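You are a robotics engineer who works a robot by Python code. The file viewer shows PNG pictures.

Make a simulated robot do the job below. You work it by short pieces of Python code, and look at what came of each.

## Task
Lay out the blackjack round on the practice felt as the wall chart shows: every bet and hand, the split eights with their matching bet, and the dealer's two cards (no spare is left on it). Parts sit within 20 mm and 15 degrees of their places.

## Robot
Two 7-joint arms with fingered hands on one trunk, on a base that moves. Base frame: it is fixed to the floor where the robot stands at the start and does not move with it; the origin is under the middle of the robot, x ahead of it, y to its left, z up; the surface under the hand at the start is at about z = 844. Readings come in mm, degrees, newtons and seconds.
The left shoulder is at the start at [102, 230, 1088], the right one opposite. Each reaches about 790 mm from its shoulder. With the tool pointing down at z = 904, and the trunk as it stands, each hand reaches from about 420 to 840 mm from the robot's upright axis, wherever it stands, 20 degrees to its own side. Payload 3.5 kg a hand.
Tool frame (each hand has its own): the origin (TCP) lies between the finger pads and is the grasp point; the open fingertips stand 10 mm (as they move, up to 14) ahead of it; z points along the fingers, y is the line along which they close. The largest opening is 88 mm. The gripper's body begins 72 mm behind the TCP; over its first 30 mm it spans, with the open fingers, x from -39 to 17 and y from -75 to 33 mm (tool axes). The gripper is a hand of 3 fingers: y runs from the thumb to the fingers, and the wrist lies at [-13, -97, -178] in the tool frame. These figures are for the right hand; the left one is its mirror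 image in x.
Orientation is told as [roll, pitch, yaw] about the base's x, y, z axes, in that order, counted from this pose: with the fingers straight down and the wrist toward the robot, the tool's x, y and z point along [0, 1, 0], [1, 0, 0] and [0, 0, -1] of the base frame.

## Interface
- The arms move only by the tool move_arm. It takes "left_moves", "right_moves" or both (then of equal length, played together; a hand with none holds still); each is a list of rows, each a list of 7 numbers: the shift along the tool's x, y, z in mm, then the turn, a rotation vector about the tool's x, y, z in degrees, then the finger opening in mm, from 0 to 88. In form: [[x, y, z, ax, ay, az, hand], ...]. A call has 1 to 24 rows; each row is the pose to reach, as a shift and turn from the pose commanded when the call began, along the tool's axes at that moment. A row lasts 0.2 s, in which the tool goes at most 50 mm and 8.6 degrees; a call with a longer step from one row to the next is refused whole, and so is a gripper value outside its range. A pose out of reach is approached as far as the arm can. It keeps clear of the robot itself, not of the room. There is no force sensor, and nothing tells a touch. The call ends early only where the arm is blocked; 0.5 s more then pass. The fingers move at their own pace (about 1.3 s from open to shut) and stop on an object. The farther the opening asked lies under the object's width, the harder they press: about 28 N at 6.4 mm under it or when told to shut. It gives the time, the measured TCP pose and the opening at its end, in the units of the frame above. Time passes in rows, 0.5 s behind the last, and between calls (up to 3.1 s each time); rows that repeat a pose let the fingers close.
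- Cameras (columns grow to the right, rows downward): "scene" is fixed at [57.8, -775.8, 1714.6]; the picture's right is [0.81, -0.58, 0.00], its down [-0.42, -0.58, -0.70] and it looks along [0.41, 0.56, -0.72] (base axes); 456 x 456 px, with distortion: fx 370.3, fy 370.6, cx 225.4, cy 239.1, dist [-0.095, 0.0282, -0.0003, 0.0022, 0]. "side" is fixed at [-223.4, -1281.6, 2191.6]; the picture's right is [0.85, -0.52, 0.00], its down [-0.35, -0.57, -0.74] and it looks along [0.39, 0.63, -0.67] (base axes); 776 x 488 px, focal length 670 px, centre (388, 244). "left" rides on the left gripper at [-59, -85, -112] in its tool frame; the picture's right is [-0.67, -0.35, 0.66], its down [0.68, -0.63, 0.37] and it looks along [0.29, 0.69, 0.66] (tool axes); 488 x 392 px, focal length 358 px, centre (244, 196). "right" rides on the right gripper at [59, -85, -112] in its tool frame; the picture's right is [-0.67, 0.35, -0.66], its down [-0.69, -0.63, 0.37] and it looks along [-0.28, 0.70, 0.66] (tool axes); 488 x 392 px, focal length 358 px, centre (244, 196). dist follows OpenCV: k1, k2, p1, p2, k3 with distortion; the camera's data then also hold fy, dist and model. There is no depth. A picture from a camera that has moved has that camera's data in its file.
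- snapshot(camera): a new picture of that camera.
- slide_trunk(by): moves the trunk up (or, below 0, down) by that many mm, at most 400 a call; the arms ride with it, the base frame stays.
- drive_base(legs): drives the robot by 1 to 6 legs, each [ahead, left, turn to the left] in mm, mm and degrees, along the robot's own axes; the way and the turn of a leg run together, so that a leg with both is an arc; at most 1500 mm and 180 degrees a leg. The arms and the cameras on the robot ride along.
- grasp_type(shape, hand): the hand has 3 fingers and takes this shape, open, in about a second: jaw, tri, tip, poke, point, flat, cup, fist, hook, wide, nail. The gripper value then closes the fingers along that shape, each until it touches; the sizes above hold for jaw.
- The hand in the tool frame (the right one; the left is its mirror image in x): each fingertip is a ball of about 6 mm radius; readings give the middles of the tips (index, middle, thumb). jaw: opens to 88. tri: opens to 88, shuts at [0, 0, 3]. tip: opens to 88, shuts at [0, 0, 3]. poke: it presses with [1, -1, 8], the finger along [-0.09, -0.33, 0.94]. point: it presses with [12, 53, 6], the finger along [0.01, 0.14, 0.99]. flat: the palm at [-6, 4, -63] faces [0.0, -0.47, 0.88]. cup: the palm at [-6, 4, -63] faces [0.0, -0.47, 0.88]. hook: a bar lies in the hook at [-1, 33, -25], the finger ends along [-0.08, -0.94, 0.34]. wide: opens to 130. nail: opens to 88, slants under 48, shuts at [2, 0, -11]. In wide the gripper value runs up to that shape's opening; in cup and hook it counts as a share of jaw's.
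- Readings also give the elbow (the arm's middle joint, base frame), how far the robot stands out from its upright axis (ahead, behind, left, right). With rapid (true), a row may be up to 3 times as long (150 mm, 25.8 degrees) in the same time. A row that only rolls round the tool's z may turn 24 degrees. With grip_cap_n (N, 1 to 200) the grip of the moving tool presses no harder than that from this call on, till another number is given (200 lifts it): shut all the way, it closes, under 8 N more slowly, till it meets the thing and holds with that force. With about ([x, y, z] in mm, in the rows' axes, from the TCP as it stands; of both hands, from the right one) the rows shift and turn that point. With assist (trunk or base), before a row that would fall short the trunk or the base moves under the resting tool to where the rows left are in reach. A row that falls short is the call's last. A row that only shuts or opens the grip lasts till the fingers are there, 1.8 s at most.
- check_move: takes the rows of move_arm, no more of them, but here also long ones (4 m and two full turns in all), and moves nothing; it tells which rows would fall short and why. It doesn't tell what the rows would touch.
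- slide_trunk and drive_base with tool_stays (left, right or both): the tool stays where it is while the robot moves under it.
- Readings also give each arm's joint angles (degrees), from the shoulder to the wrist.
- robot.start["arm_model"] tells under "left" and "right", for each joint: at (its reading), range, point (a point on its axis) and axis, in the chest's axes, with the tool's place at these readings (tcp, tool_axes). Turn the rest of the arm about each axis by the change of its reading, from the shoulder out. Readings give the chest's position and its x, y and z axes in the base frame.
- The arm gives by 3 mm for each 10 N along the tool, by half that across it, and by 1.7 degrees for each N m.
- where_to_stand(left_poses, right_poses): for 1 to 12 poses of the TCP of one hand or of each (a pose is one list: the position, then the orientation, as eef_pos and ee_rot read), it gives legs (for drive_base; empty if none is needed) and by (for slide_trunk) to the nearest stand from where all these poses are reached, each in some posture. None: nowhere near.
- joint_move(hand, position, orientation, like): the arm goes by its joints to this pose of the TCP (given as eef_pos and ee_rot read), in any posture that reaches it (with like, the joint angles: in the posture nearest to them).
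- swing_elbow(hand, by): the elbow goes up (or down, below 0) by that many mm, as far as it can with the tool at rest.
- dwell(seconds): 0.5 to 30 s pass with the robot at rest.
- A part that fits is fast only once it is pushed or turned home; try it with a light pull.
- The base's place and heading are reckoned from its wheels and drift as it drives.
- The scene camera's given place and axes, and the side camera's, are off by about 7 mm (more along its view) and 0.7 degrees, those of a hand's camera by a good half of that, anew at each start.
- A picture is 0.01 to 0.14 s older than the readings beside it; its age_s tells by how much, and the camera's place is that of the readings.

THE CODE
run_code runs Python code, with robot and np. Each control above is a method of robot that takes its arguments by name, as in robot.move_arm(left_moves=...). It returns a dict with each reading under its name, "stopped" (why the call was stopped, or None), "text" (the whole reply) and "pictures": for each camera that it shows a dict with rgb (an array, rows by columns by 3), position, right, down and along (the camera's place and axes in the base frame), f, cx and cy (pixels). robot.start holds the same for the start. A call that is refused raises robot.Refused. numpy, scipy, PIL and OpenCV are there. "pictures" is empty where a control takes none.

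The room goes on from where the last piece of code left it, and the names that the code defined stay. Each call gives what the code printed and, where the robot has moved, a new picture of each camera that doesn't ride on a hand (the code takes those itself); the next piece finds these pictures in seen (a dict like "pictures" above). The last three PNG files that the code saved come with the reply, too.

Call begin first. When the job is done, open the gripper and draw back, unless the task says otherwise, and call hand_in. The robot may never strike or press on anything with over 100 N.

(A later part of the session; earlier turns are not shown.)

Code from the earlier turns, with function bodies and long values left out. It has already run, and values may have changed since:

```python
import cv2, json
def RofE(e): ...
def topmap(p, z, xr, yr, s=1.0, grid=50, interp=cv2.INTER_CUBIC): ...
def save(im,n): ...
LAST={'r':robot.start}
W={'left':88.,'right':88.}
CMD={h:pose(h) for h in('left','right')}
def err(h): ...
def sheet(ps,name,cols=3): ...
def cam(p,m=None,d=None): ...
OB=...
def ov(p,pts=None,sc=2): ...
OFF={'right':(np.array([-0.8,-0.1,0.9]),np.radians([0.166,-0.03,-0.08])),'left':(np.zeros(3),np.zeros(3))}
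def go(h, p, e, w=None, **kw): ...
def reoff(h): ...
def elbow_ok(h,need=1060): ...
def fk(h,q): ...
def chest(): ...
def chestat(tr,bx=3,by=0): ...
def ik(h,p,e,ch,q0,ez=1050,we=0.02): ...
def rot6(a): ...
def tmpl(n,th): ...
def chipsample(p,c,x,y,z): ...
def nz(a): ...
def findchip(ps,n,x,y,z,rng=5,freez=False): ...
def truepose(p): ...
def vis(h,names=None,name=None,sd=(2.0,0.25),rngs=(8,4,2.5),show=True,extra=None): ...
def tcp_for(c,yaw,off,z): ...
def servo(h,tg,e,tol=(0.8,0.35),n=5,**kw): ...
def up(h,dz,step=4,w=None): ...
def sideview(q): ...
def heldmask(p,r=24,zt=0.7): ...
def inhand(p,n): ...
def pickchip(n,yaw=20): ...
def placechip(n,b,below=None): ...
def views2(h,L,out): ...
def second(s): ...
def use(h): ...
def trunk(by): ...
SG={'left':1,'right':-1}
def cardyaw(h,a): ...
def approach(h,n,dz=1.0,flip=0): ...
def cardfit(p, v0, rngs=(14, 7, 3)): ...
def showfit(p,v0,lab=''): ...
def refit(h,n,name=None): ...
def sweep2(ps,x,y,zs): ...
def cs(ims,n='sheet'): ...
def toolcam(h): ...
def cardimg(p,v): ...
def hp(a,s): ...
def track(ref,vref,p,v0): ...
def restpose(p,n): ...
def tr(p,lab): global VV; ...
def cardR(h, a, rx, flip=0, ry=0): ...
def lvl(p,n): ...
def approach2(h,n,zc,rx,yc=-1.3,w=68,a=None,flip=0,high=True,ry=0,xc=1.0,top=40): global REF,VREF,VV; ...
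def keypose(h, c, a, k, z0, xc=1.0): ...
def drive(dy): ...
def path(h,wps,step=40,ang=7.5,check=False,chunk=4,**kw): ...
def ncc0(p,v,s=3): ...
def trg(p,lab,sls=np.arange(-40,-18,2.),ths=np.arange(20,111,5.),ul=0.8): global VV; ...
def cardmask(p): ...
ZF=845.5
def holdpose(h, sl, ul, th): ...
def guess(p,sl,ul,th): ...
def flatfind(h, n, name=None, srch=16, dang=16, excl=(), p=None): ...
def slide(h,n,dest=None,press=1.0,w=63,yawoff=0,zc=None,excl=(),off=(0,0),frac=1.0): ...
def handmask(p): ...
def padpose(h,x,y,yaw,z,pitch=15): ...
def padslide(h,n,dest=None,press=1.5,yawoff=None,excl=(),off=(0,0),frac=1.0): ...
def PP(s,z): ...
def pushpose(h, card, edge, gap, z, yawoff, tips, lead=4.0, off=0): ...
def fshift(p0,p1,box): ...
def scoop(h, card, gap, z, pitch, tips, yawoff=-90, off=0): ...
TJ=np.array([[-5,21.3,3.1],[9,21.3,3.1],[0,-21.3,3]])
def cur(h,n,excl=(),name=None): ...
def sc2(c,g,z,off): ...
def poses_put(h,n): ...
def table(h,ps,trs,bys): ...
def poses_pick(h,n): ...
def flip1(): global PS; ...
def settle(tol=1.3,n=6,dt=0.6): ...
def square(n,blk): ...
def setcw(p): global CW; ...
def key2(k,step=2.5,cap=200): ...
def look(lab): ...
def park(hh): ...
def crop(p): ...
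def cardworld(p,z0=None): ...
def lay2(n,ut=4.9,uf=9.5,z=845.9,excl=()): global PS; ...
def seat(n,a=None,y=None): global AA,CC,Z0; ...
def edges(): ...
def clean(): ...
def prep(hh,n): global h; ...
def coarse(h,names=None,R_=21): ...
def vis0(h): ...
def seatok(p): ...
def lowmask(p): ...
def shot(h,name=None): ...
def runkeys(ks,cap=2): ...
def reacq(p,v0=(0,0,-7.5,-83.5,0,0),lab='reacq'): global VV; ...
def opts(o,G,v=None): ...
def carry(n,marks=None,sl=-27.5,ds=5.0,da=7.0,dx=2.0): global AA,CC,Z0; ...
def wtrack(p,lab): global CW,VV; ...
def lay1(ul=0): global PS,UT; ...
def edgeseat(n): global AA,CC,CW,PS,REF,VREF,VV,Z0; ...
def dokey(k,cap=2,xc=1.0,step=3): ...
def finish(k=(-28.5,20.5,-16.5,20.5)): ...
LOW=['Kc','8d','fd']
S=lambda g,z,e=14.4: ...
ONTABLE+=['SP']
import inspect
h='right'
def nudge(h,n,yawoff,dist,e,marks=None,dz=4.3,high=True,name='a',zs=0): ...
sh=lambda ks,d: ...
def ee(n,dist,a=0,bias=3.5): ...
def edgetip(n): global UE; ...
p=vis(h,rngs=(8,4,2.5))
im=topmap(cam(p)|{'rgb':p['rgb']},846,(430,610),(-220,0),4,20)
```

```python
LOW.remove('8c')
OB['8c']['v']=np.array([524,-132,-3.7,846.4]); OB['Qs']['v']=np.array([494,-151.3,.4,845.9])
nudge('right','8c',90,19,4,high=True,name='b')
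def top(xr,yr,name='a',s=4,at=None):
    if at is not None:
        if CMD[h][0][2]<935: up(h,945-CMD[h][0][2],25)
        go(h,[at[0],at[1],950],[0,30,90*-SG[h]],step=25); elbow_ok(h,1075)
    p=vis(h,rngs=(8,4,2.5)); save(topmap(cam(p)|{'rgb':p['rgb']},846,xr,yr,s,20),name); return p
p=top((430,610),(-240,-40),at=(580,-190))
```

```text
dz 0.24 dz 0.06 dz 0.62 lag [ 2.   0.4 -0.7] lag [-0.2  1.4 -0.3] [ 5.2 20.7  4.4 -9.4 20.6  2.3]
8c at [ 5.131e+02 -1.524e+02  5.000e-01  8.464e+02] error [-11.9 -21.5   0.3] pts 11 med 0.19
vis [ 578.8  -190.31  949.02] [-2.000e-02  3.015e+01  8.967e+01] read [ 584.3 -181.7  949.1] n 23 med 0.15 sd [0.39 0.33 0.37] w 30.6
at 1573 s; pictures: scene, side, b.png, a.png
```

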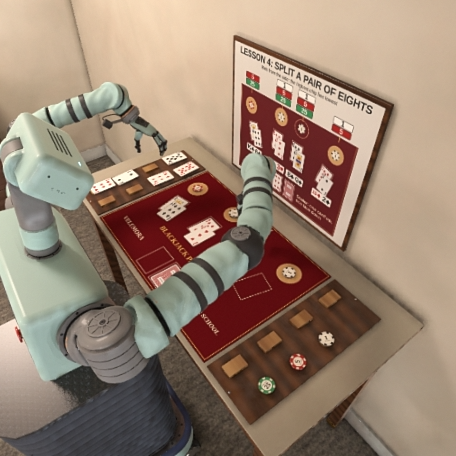

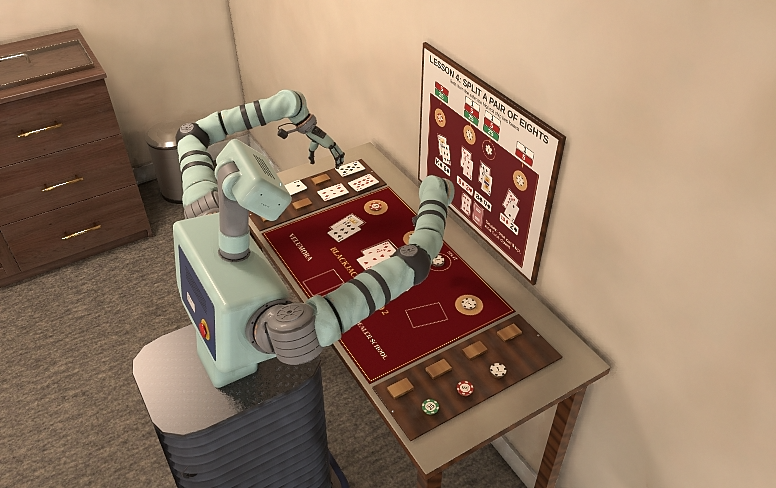

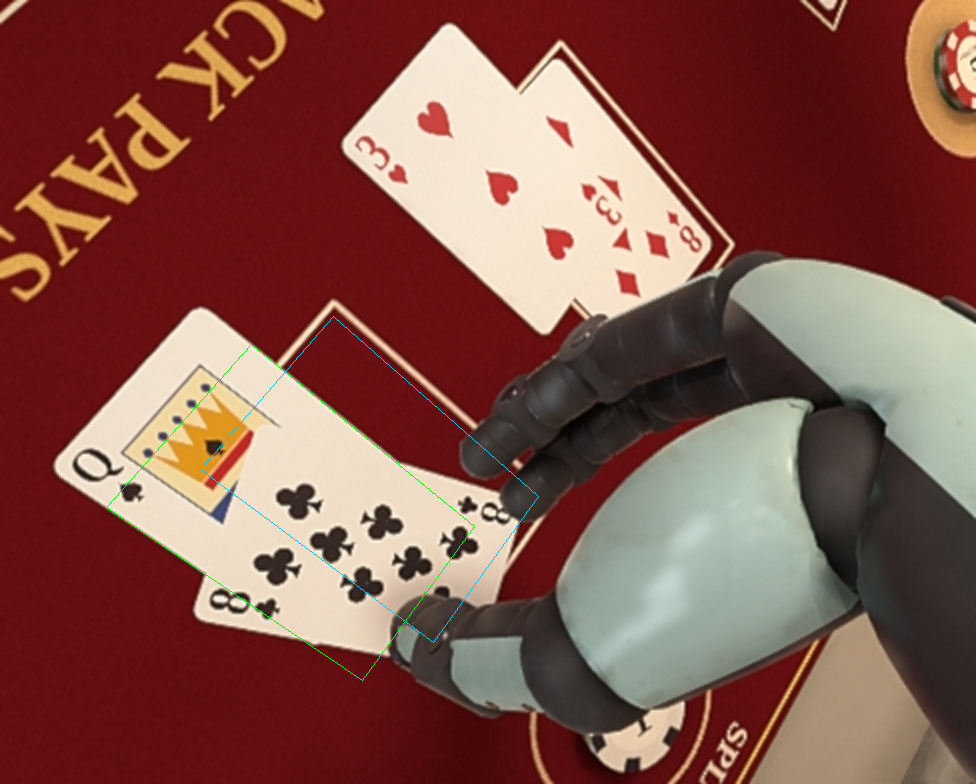

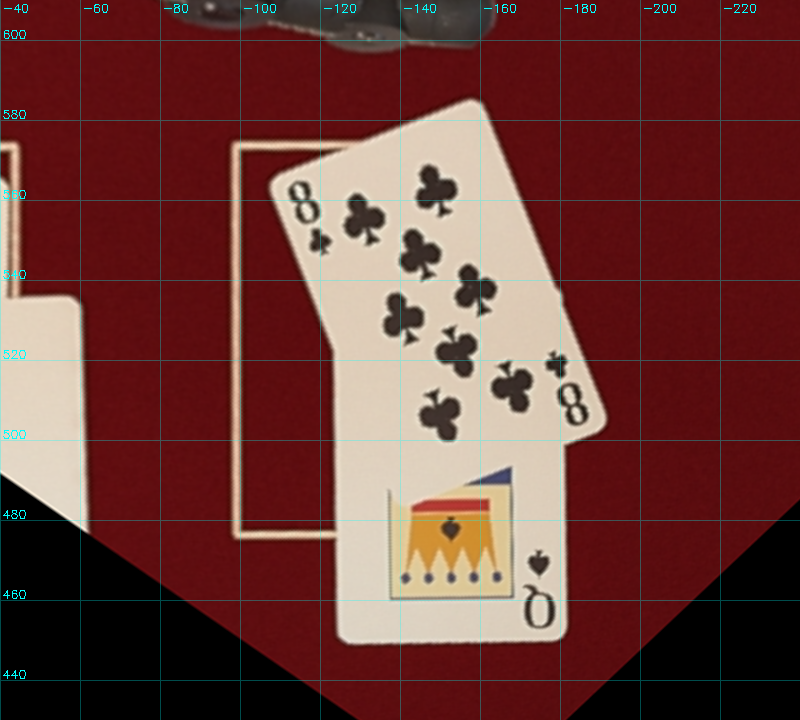

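```python
OB['8c']['v']=np.array([534,-149.5,22,846.4]); OB['Qs']['v']=np.array([494,-152.6,.6,845.9])
nudge('right','Qs',90,52,-12,high=True,name='b')
p=top((430,610),(-280,-80),at=(580,-215))
```

```text
dz 1.23 dz 0.19 dz 1.39 lag [ 0.6  0.4 -1.3] lag [ 1.5 -0.4 -1. ] [ 4.  21.6  3.9 -9.4 20.6  2.3]
Qs at [ 485.5 -201.3   -9.   845.9] error [-10.9 -51.7  -9.2] pts 3 med 0.03
vis [ 579.68 -215.64  949.64] [-0.   29.85 90.2 ] read [ 587.1 -207.6  949.1] n 31 med 0.09 sd [0.33 0.35 0.39] w 31.4
at 1590 s; pictures: scene, side, b.png, a.png
```

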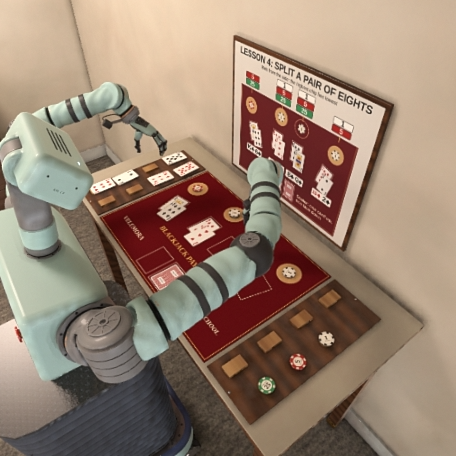

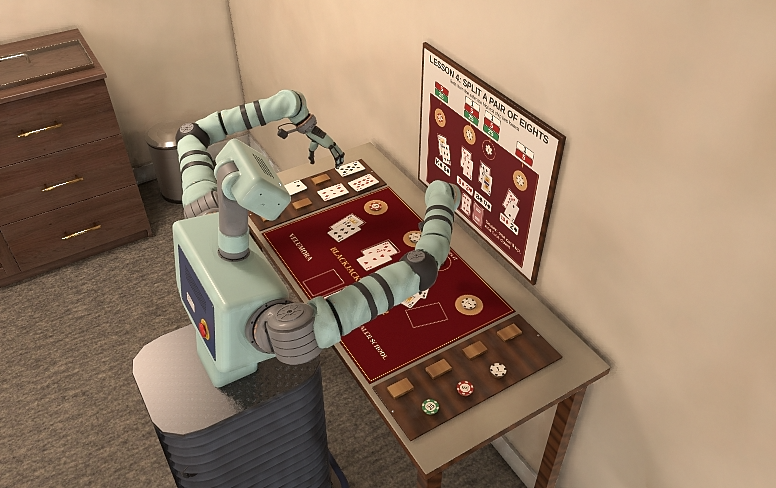

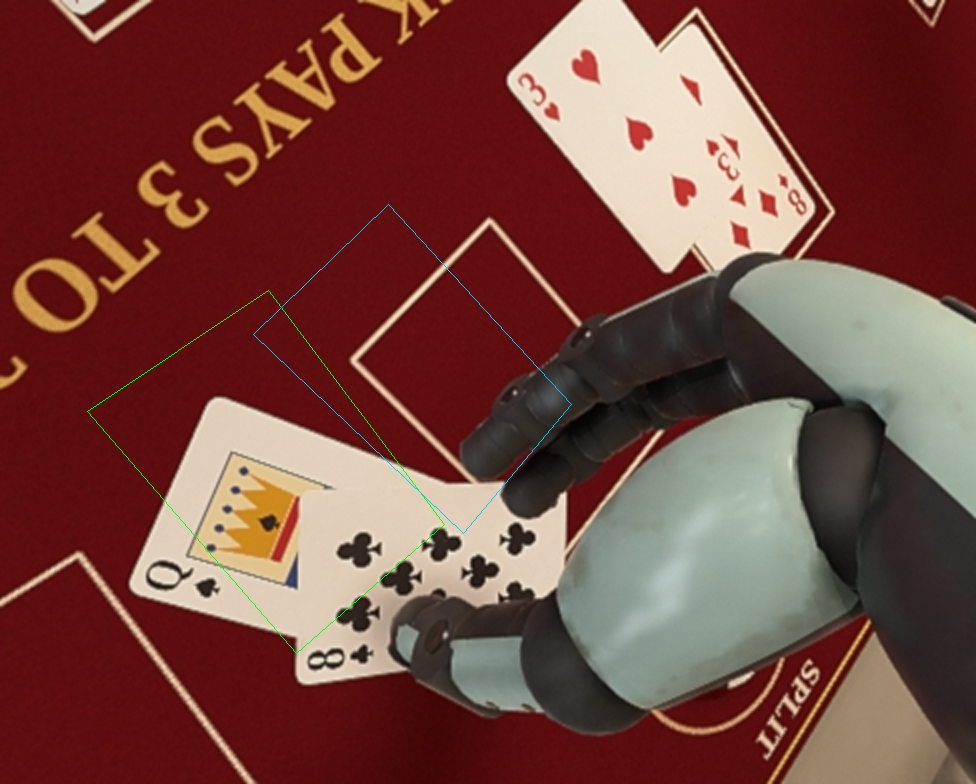

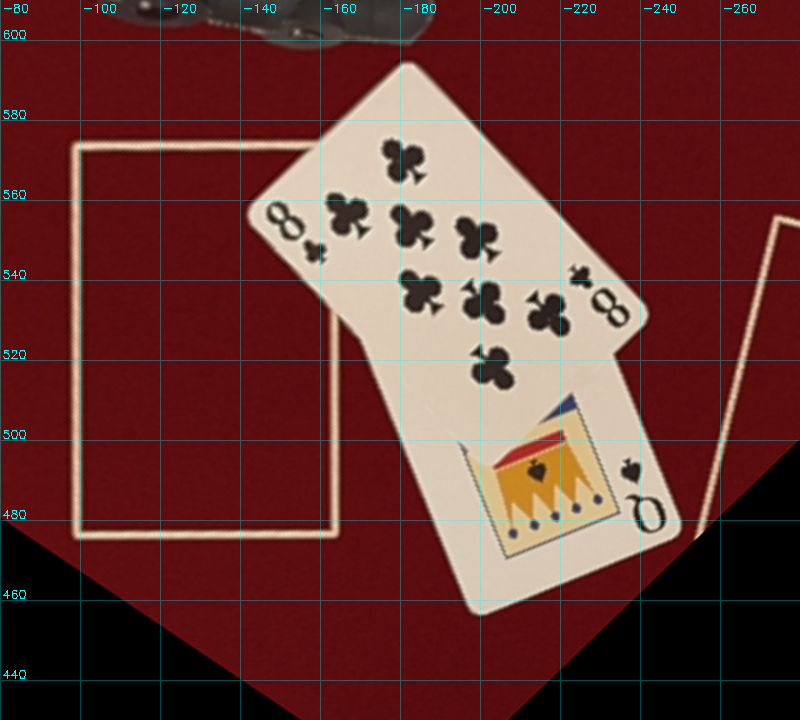

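```python
OB['8c']['v']=np.array([543.8,-192,43.4,846.4]); OB['Qs']['v']=np.array([507,-207.5,22.5,845.9])
flatfind(h,'8c',None,srch=2,dang=2,p=p); flatfind(h,'Qs',None,srch=2,dang=2,p=p)
ONTABLE.append('SP')
park('right')
h='left'; use(h); print(CMD[h][0],W[h],OFF[h],OFF['right'])
T=TJ*[SG[h],1,1]
def tippose(h,x,y,z,yaw,pitch=30):
    R=RofE([0,pitch,yaw]); return np.array([x,y,ZF+z])-R@(TJ*[SG[h],1,1])[0],R
ps=[(tippose(h,565,-220,4,-65)[0],[0,30,-65]),(tippose(h,550,-160,4,-90)[0],[0,30,-90]),(tippose(h,500,-235,4,-90)[0],[0,30,-90]),(np.array([497,-185,856.]),[0,0,-90])]
table('left',ps,(30,60,90),(-250,-190,-130,-70))
```

```text
8c at [ 543.9 -191.9   43.4  846.4] error [ 18.9 -61.   43.2] pts 17 med 0.2
Qs at [ 507.5 -207.9   22.3  845.9] error [ 11.1 -58.2  22.1] pts 18 med 0.1
parked [ 472.7 -592.6 1037.9] [127.7, -712.6, 1230.9]
[ 469.9  218.8 1048.1] 66.03390288842408 (array([0., 0., 0.]), array([0., 0., 0.])) (array([-5.59724427, -8.55376072, -1.66371337]), array([ 0.00324922,  0.00630532, -0.01026921]))
  tr 30   -250:   0/q4  67- 97/e1049 |  -190:   0/q4  56- 93/e1049 |  -130:   0/q4  38- 87/e1058 |   -70:  13/q4  15- 77/e1062 |
  tr 60   -250:   0/q4  60- 91/e1066 |  -190:   0/q4  48- 87/e1082 |  -130:   0/q4  20- 81/e1088 |   -70:  23/q4  15- 71/e1090 |
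  tr 90   -250:   0/q4  51- 85/e1100 |  -190:   0/q4  35- 81/e1118 |  -130:  11/q4  15- 74/e1122 |   -70:  34/q4  15- 63/e1123 |
at 1595 s; pictures: scene, side
```

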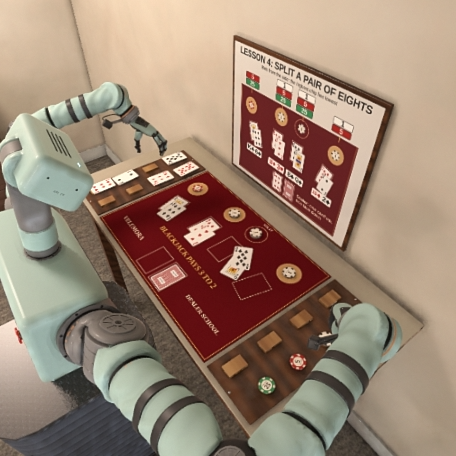

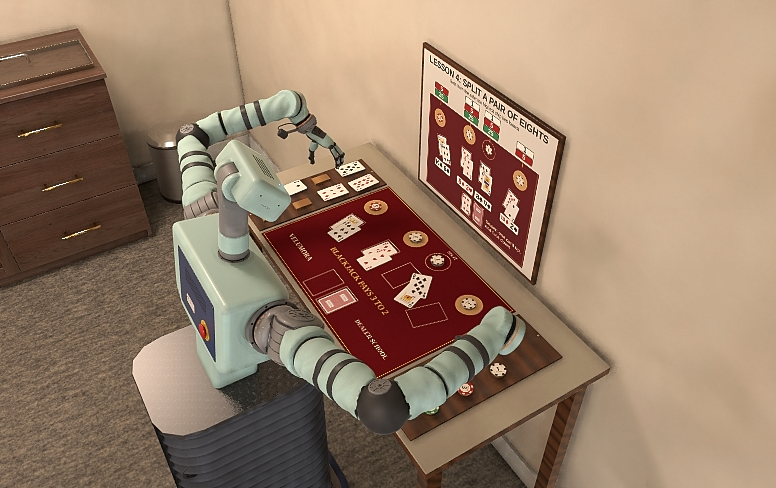

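```python
OFF['left']=(np.array([-6.5,-8.,0.]),np.array([0,0,-.01]))
go(h,[500,50,1000],[0,15,-70],30,step=40,grip_cap_n=200)
go(h,*tippose(h,570,-224,80,-80),step=35); elbow_ok(h,1075); p=vis0(h); save(ov(p),'a'); print(LAST['r']['left_elbow'],LAST['r']['left_joint angles'])
```

```text
coarse 3802 -0.5 [-4.5 -9.   0.5] vis [ 574.81 -208.    938.7 ] [-1.000e-02  2.968e+01 -7.999e+01] read [ 580.  -200.1  938.8] n 48 med 0.1 sd [0.39 0.26 0.44] w 29.2
[379.0, -9.0, 1122.2] [93.8, 12.1, -57.7, 44.2, 112.9, -109.4, 3.7]
at 1601 s; pictures: scene, side, a.png
```

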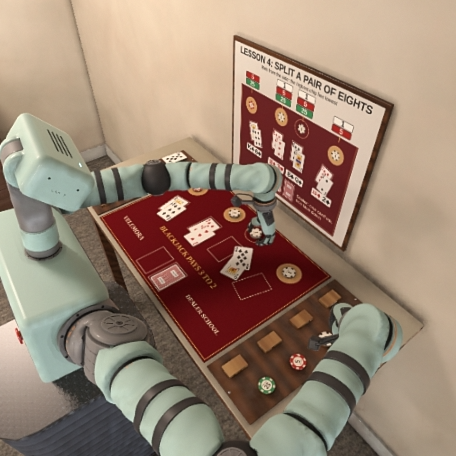

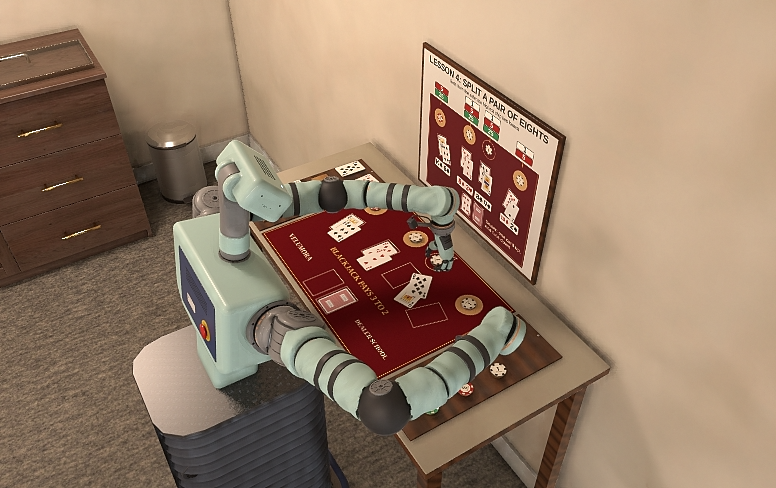

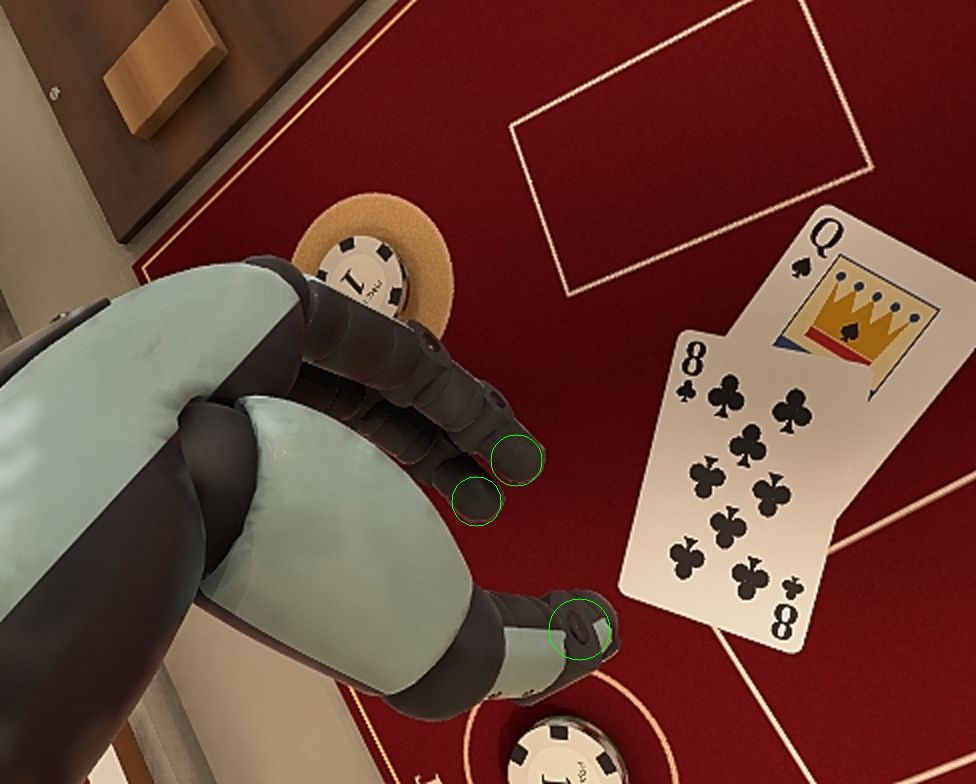

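```python
def push(P0,P1,yaw,dz=3.9,high=False,marks=None,back=5):
    global PN
    use(h); marks=marks or ONTABLE; P0=np.array(P0,float); P1=np.array(P1,float); d=(P1-P0)/np.linalg.norm(P1-P0)
    S=lambda P,z:tippose(h,P[0],P[1],z,yaw)
    def v_(**k):
        p=vis(h,marks,show=False,**k); dd=truepose(p)[0][2]-p['read'][0][2]; OFF[h][0][2]+=float(np.clip(dd,-1.3,1.3))-dd; print('dz %.2f'%dd,end=' ')
    if high:
        if CMD[h][0][2]<915: up(h,920-CMD[h][0][2],20)
        go(h,*S(P0,65),30,step=25,grip_cap_n=200); elbow_ok(h,1075); v_(rngs=(12,6,3))
    go(h,*S(P0,28),step=14); v_(); go(h,*S(P0,11),step=8); v_()
    go(h,*S(P0,dz),step=2); print('lag',err(h)[0],end=' ')
    go(h,*S(P1,dz),step=1.5); PN=shot(h); print('lag',err(h)[0],PN['tips'][:2].ravel())
    go(h,*S(P1-back*d,dz+1.2),step=3); up(h,70,20)
def top(xr,yr,name='a',s=4,at=None,yaw=90):
    if at is not None:
        if CMD[h][0][2]<925: up(h,935-CMD[h][0][2],25)
        go(h,[at[0],at[1],940],[0,30,yaw*-SG[h]],step=25); elbow_ok(h,1075)
    p=vis(h,rngs=(8,4,2.5)); save(topmap(cam(p)|{'rgb':p['rgb']},846,xr,yr,s,20),name); return p
L=lambda t:np.array([564.3,-215])+t*np.array([-.383,.924])
push(L(-8),L(24),-80)
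save(PN['rgb'],'b'); p=top((430,610),(-280,-80),at=(585,-170),yaw=85)
```

```text
dz 1.20 dz -0.75 lag [2.9 0.  0.9] lag [ 1.5 -1.3  0.6] [-4.5 21.6  3.9  8.8 20.2  2.7]
vis [ 584.73 -171.01  941.32] [ -0.16  30.04 -84.88] read [ 588.6 -164.4  941.8] n 49 med 0.1 sd [0.31 0.24 0.3 ] w 30.2
at 1613 s; pictures: scene, side, b.png, a.png
```

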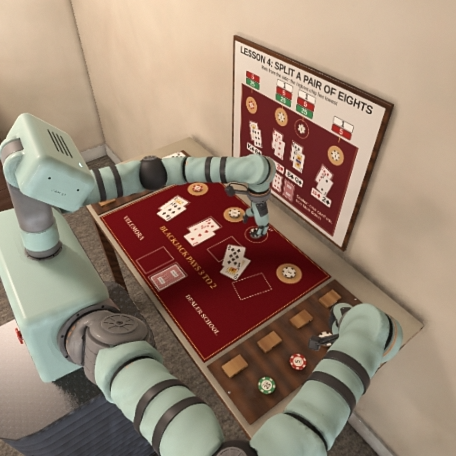

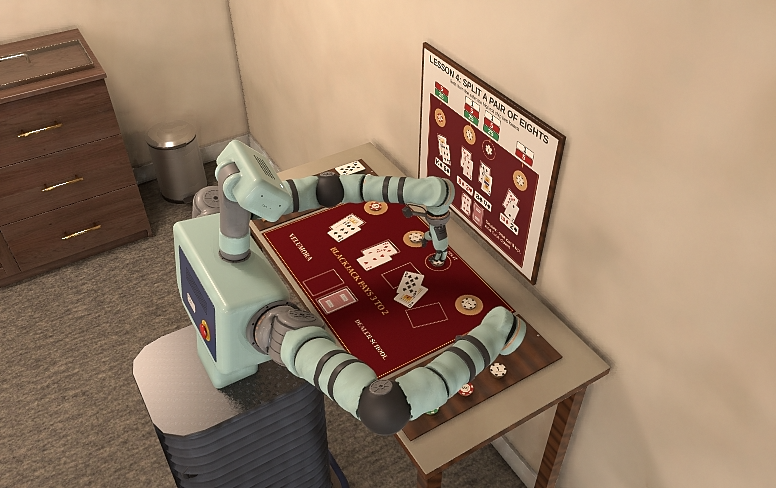

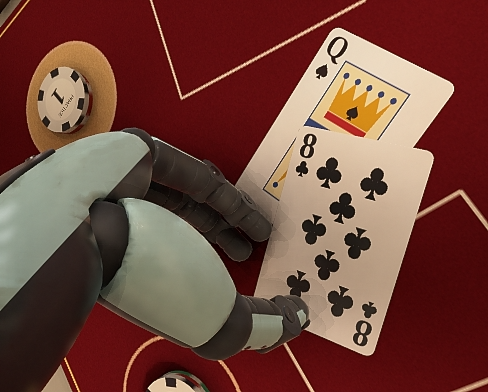

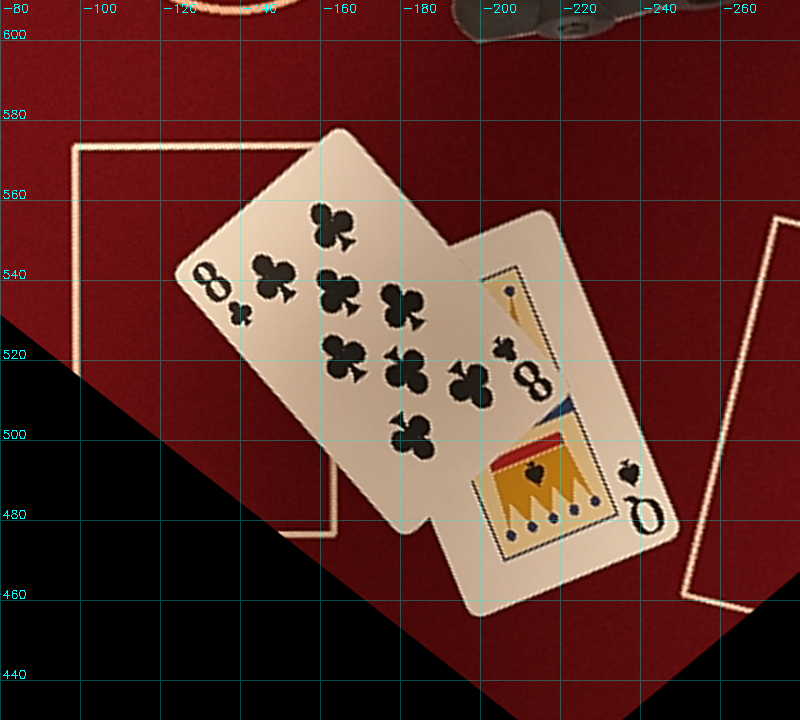

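```python
OB['8c']['v']=np.array([527,-173,41.3,846.4]); flatfind(h,'8c',None,srch=2,dang=2,p=p); flatfind(h,'Qs',None,srch=2,dang=2,p=p)
def edgept(n,side,e,gap):
    # point 'gap' outside the left (side=+1) or right (-1) long edge, e toward the far end
    x,y,a,_=OB[n]['v']; ax=np.array([np.cos(np.radians(a)),np.sin(np.radians(a))]); lf=np.array([-ax[1],ax[0]])
    return np.array([x,y])+e*ax+side*(28.6+gap)*lf
P0=edgept('8c',-1,-25,8); d=np.array([-.5,.866]); P1=P0+d*(6.5+24); print(P0,P1)
push(P0,P1,-75,dz=4.3)
save(PN['rgb'],'b'); p=top((430,610),(-280,-80),at=(575,-160),yaw=85)
```

```text
8c at [ 527.2 -173.1   41.4  846.4] error [  2.2 -42.2  41.2] pts 20 med 0.14
Qs at [ 506.8 -207.5   22.3  845.9] error [ 10.4 -57.8  22.1] pts 17 med 0.08
[ 532.69877983 -217.07545613] [ 517.44877983 -190.66245613]
dz -0.41 dz 0.35 lag [ 1.2 -0.3  0.2] lag [ 0.9 -1.   0.5] [-5.2 20.6  3.1  8.8 20.2  2.7]
vis [ 576.03 -160.34  939.68] [ -0.09  30.02 -84.87] read [ 580.7 -153.8  940.2] n 49 med 0.08 sd [0.3  0.26 0.29] w 29.5
at 1624 s; pictures: scene, side, b.png, a.png
```

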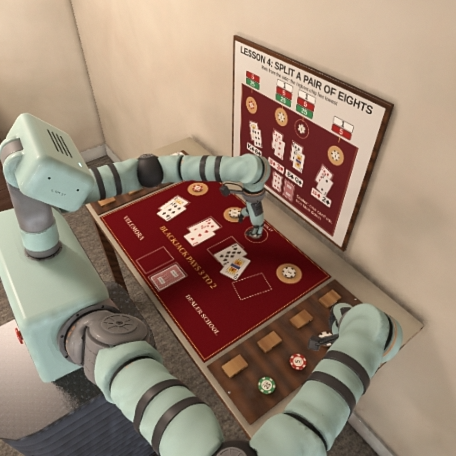

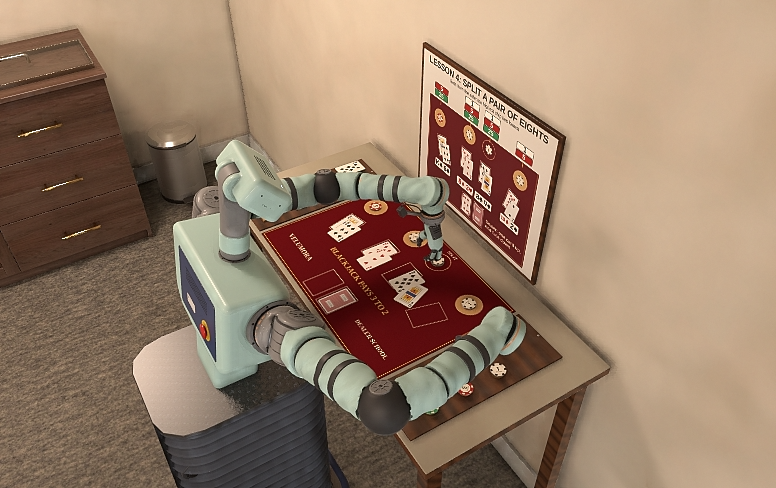

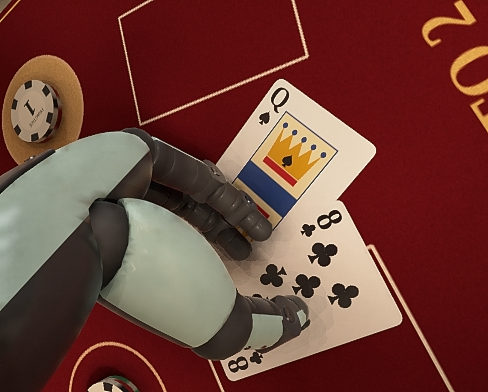

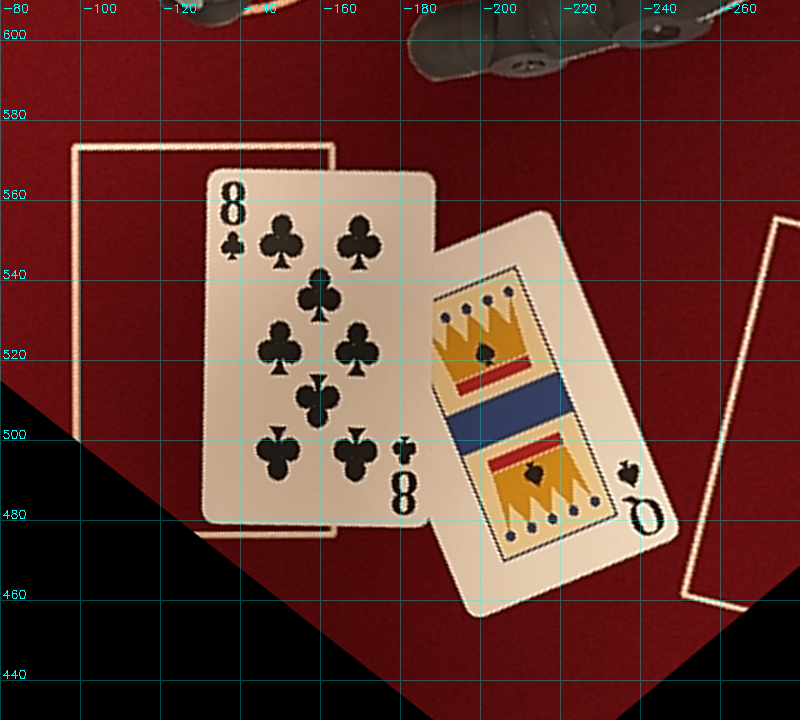

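```python
OB['8c']['v']=np.array([523,-159.7,-1,846.2]); flatfind(h,'8c',None,srch=2,dang=2,p=p)
P0=edgept('8c',-1,1,8); P1=P0+np.array([0,6.4+20]); print(P0,P1)
push(P0,P1,-90,dz=4.0)
p=top((430,610),(-280,-80),at=(575,-150),yaw=85)
```

```text
8c at [ 523.1 -159.6   -0.9  846.2] error [ -1.8 -28.7  -1.1] pts 19 med 0.12
[ 523.56498119 -196.2595403 ] [ 523.56498119 -169.8595403 ]
dz -0.77 dz 0.49 lag [ 1.3 -1.1  1.2] lag [ 1.  -1.7  1.9] [-4.6 21.3  3.6  8.8 20.2  2.7]
vis [ 574.88 -151.1   939.7 ] [ -0.34  30.22 -85.09] read [ 579.1 -143.9  940.3] n 49 med 0.09 sd [0.3  0.26 0.3 ] w 30.3
at 1634 s; pictures: scene, side, a.png
```

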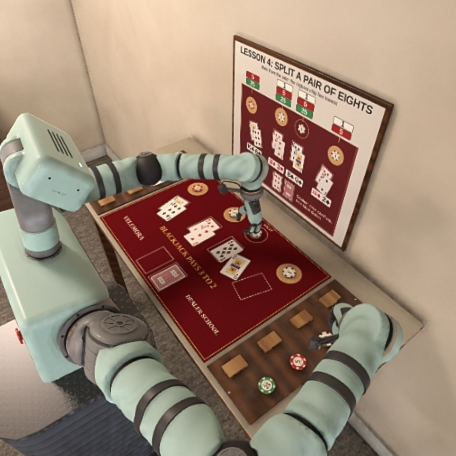

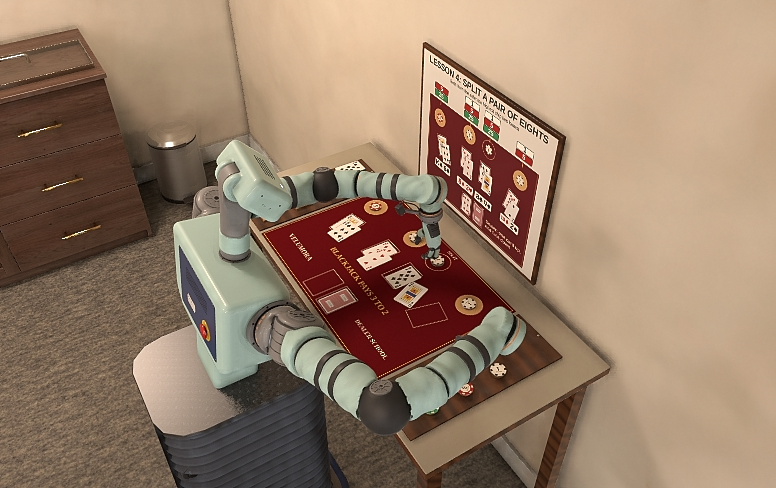

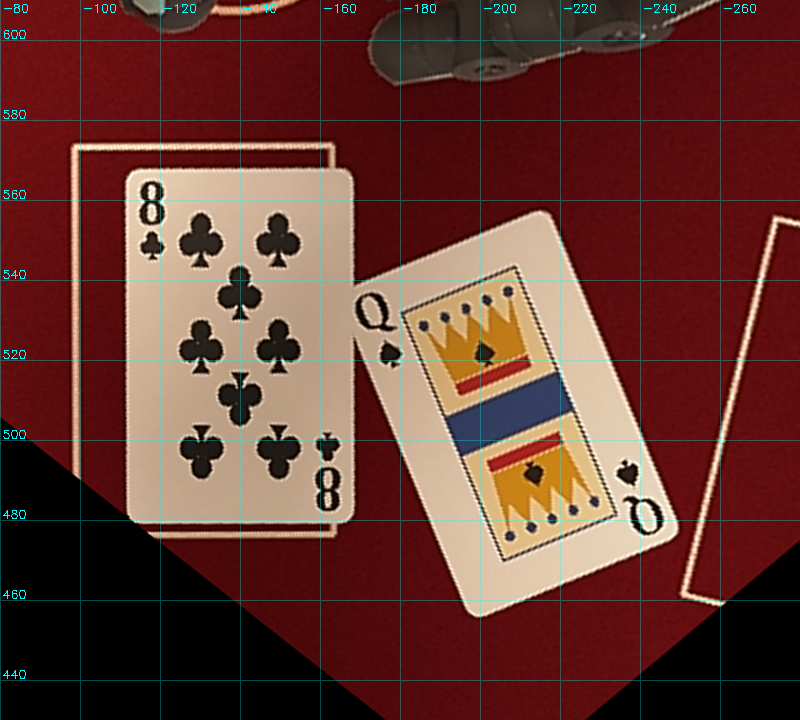

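```python
OB['8c']['v']=np.array([523.7,-140,.3,846.0]); flatfind(h,'8c',None,srch=2,dang=2,p=p)
P0=edgept('8c',-1,0,7); P1=P0+np.array([0,5.4+9.3]); print(P0,P1)
push(P0,P1,-90,dz=3.7,back=2)
p=top((430,610),(-280,-80),at=(575,-150),yaw=85)
```

```text
8c at [ 5.236e+02 -1.400e+02  2.000e-01  8.460e+02] error [-1.4 -9.  -0. ] pts 23 med 0.21
[ 523.71820856 -175.55986601] [ 523.71820856 -160.85986601]
dz -1.75 dz -0.96 lag [ 1.6 -1.4  0.6] lag [ 1.1 -1.7  1.8] [-5.  21.5  3.1  8.2 19.8  2.9]
vis [ 574.51 -149.48  940.18] [ -0.16  29.74 -85.39] read [ 580.1 -142.9  940.1] n 56 med 0.09 sd [0.28 0.21 0.3 ] w 30.9
at 1644 s; pictures: scene, side, a.png
```

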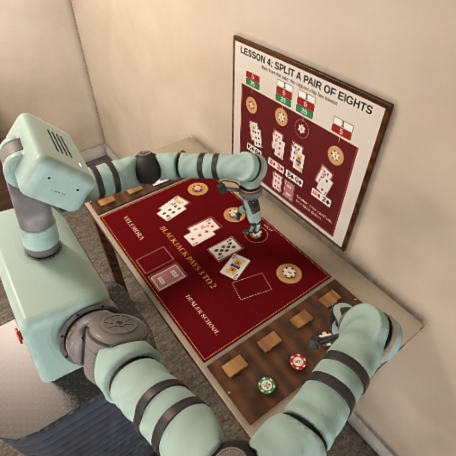

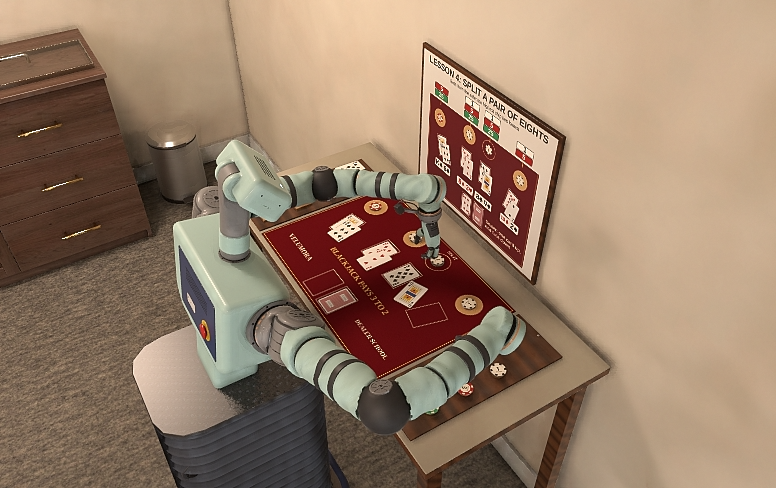

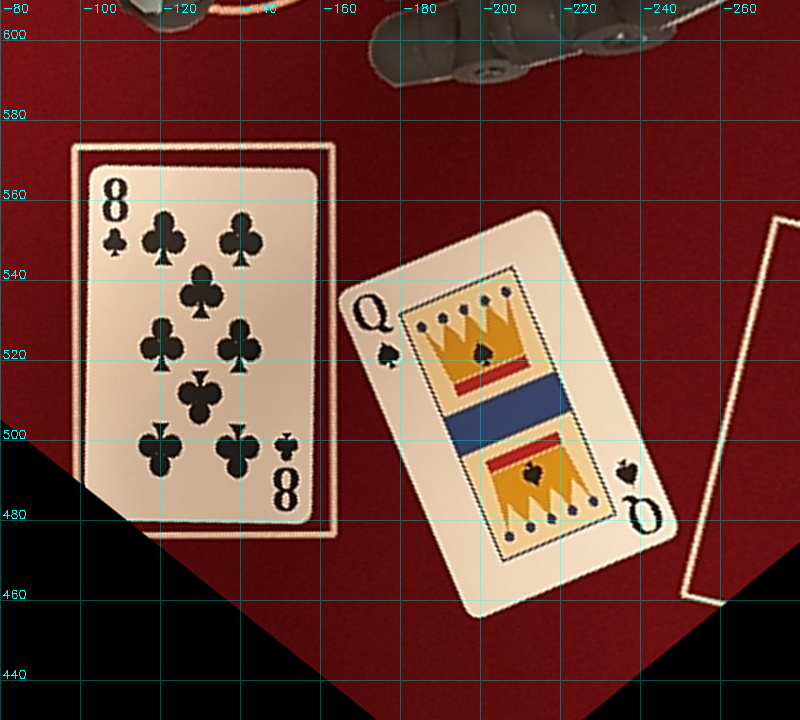

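```python
OB['8c']['v']=np.array([524,-130.1,-.9,845.9]); flatfind(h,'Qs',None,srch=2,dang=2,p=p)
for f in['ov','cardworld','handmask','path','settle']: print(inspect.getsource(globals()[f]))
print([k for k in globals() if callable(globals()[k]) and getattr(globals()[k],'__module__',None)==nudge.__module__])
```

```text
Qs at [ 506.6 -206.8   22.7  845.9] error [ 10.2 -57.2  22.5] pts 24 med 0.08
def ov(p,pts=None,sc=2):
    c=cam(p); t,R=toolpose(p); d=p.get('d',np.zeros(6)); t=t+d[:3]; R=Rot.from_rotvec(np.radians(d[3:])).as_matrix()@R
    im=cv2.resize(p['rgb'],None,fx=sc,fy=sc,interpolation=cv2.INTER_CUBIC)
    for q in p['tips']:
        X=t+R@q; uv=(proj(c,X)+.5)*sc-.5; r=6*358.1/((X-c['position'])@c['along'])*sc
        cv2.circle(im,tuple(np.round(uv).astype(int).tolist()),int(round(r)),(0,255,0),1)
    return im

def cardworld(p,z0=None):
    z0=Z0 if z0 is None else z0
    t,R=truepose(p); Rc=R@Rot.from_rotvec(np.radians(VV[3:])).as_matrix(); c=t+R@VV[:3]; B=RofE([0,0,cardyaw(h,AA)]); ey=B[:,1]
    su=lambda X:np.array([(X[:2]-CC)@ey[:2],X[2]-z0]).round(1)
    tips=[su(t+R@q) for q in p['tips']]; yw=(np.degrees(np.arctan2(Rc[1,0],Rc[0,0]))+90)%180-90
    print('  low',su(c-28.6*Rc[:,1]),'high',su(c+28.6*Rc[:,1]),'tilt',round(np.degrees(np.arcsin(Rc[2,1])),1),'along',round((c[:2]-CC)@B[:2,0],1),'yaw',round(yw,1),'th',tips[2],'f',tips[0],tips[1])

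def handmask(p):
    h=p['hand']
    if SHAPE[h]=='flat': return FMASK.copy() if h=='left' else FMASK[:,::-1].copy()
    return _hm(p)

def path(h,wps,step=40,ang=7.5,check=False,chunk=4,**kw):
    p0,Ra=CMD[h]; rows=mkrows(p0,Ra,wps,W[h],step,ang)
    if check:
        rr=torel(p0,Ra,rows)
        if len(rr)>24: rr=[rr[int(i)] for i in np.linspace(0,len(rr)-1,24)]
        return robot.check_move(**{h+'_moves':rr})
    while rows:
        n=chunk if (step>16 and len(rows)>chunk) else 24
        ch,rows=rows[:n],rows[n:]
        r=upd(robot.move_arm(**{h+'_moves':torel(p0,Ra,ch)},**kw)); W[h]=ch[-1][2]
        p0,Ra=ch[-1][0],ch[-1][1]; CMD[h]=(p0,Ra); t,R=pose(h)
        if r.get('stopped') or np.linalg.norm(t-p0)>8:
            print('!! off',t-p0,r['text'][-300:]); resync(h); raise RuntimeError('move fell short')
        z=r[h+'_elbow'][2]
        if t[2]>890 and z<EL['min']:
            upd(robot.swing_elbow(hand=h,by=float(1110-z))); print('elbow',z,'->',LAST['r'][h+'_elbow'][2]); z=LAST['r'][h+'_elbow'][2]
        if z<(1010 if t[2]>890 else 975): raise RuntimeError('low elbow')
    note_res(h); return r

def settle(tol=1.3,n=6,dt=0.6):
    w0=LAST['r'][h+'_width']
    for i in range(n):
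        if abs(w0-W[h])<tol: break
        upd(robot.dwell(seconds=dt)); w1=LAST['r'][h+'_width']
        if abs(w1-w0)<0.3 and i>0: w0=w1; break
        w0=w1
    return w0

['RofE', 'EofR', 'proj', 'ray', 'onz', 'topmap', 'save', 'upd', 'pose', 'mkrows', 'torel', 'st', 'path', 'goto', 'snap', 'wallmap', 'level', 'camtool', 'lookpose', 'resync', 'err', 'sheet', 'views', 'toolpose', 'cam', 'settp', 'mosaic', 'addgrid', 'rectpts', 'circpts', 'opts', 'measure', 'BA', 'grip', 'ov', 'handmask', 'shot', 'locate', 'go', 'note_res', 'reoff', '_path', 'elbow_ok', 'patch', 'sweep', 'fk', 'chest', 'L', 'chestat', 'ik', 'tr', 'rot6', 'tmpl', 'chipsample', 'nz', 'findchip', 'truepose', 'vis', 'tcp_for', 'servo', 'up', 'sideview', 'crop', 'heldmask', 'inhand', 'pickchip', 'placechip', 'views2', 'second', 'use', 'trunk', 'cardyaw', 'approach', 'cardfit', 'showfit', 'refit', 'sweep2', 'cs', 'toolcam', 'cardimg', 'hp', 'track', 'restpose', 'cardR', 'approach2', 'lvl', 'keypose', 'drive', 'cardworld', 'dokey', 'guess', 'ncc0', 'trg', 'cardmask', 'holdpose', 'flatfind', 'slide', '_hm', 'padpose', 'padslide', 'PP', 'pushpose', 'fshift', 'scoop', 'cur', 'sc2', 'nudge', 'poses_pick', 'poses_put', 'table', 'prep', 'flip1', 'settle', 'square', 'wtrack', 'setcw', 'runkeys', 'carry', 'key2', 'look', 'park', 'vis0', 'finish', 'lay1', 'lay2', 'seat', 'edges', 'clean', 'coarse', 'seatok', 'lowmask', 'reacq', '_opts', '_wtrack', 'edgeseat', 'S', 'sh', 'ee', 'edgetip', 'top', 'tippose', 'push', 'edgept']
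at 1644 s; pictures: none, as the robot has not moved
```

```python
CC=np.array([512,-146.]); AA=4; Z0=ZF; MK=[k for k in ONTABLE if k!='SP']+['Qs']
t,R,w=keypose(h,CC,AA,(0,60,94,60),Z0); go(h,t,R,w,step=20,grip_cap_n=200); elbow_ok(h,1075); vis(h,MK,rngs=(6,3))
for u,st_ in((30,15),(16,8),(11,3)):
    t,R,_=keypose(h,CC,AA,(0,u,94,u-1.5),Z0); go(h,t,R,step=st_); p=vis(h,MK,rngs=(4,2.5))
save(ov(p),'a'); print(p['tips'],LAST['r']['left_elbow'])
```

```text
elbow 1025.9 -> 1103.8
vis [ 514.11 -194.25  907.07] [  0.14   0.18 -86.12] read [ 518.5 -186.9  907.7] n 47 med 0.07 sd [0.23 0.24 0.64] w 80.1
vis [ 514.28 -193.18  877.23] [ 6.000e-02  1.030e+00 -8.613e+01] read [ 519.  -185.5  877.5] n 42 med 0.08 sd [0.16 0.32 0.56] w 80.1
vis [ 514.67 -192.47  864.19] [-6.00e-02  7.20e-01 -8.58e+01] read [ 519.6 -184.7  864.4] n 38 med 0.07 sd [0.14 0.37 0.57] w 80.1
vis [ 514.41 -193.96  859.27] [-4.000e-02  7.600e-01 -8.582e+01] read [ 518.9 -185.6  860.2] n 38 med 0.06 sd [0.13 0.37 0.55] w 80.1
[[ -5.   44.8   3.8]
 [  9.   46.8   2.8]
 [  0.  -47.4   1.6]] [358.5, 143.6, 1078.0]
at 1649 s; pictures: scene, side, a.png
```

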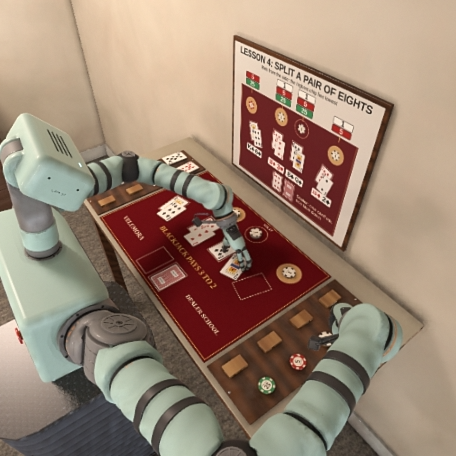

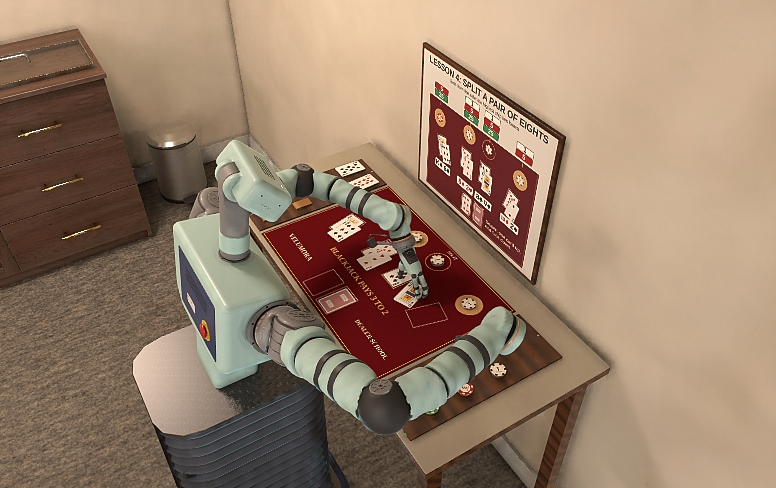

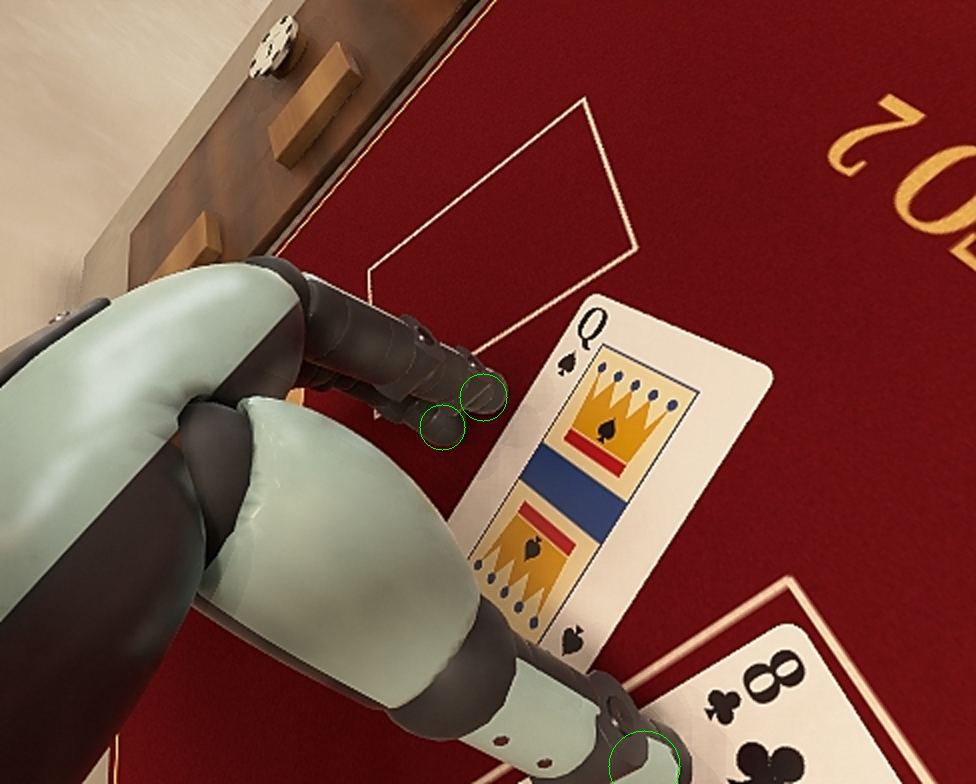

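```python
PS=[]
key2((0,11,98,9.5),step=2); key2((0,5.7,98,4.2),step=1.5); p=shot(h); PS.append(p); print('lag',err(h),p['tips'].ravel())
for s in(92,86,80):
    key2((0,5.7,s,4.2),step=1); p=shot(h); PS.append(p); print(s,'lag',err(h)[0],p['w'],p['tips'].ravel())
sheet([q['rgb'][100:,150:] for q in PS],'sheet',2)
```

```text
lag (array([ 1.8, -2.3,  2. ]), array([-0.19, -0.06,  0.13])) [ -5.3  47.4   2.9   9.4  49.4   3.4   0.1 -50.1   1.1]
92 lag [ 2.3 -1.9  1.9] 80.7 [ -5.   44.2   3.1   8.9  46.2   3.   -0.5 -46.2   2.1]
86 lag [ 1.2 -1.9  1.5] 35.9 [ -5.3  26.8   4.2   8.9  28.6   4.9   0.2 -23.1   2.9]
80 lag [ 1.3 -2.5  0.3] 32.2 [ -5.1  21.    2.2   8.4  25.8   2.7  -0.7 -20.2   2.8]
at 1655 s; pictures: scene, side, sheet.png
```

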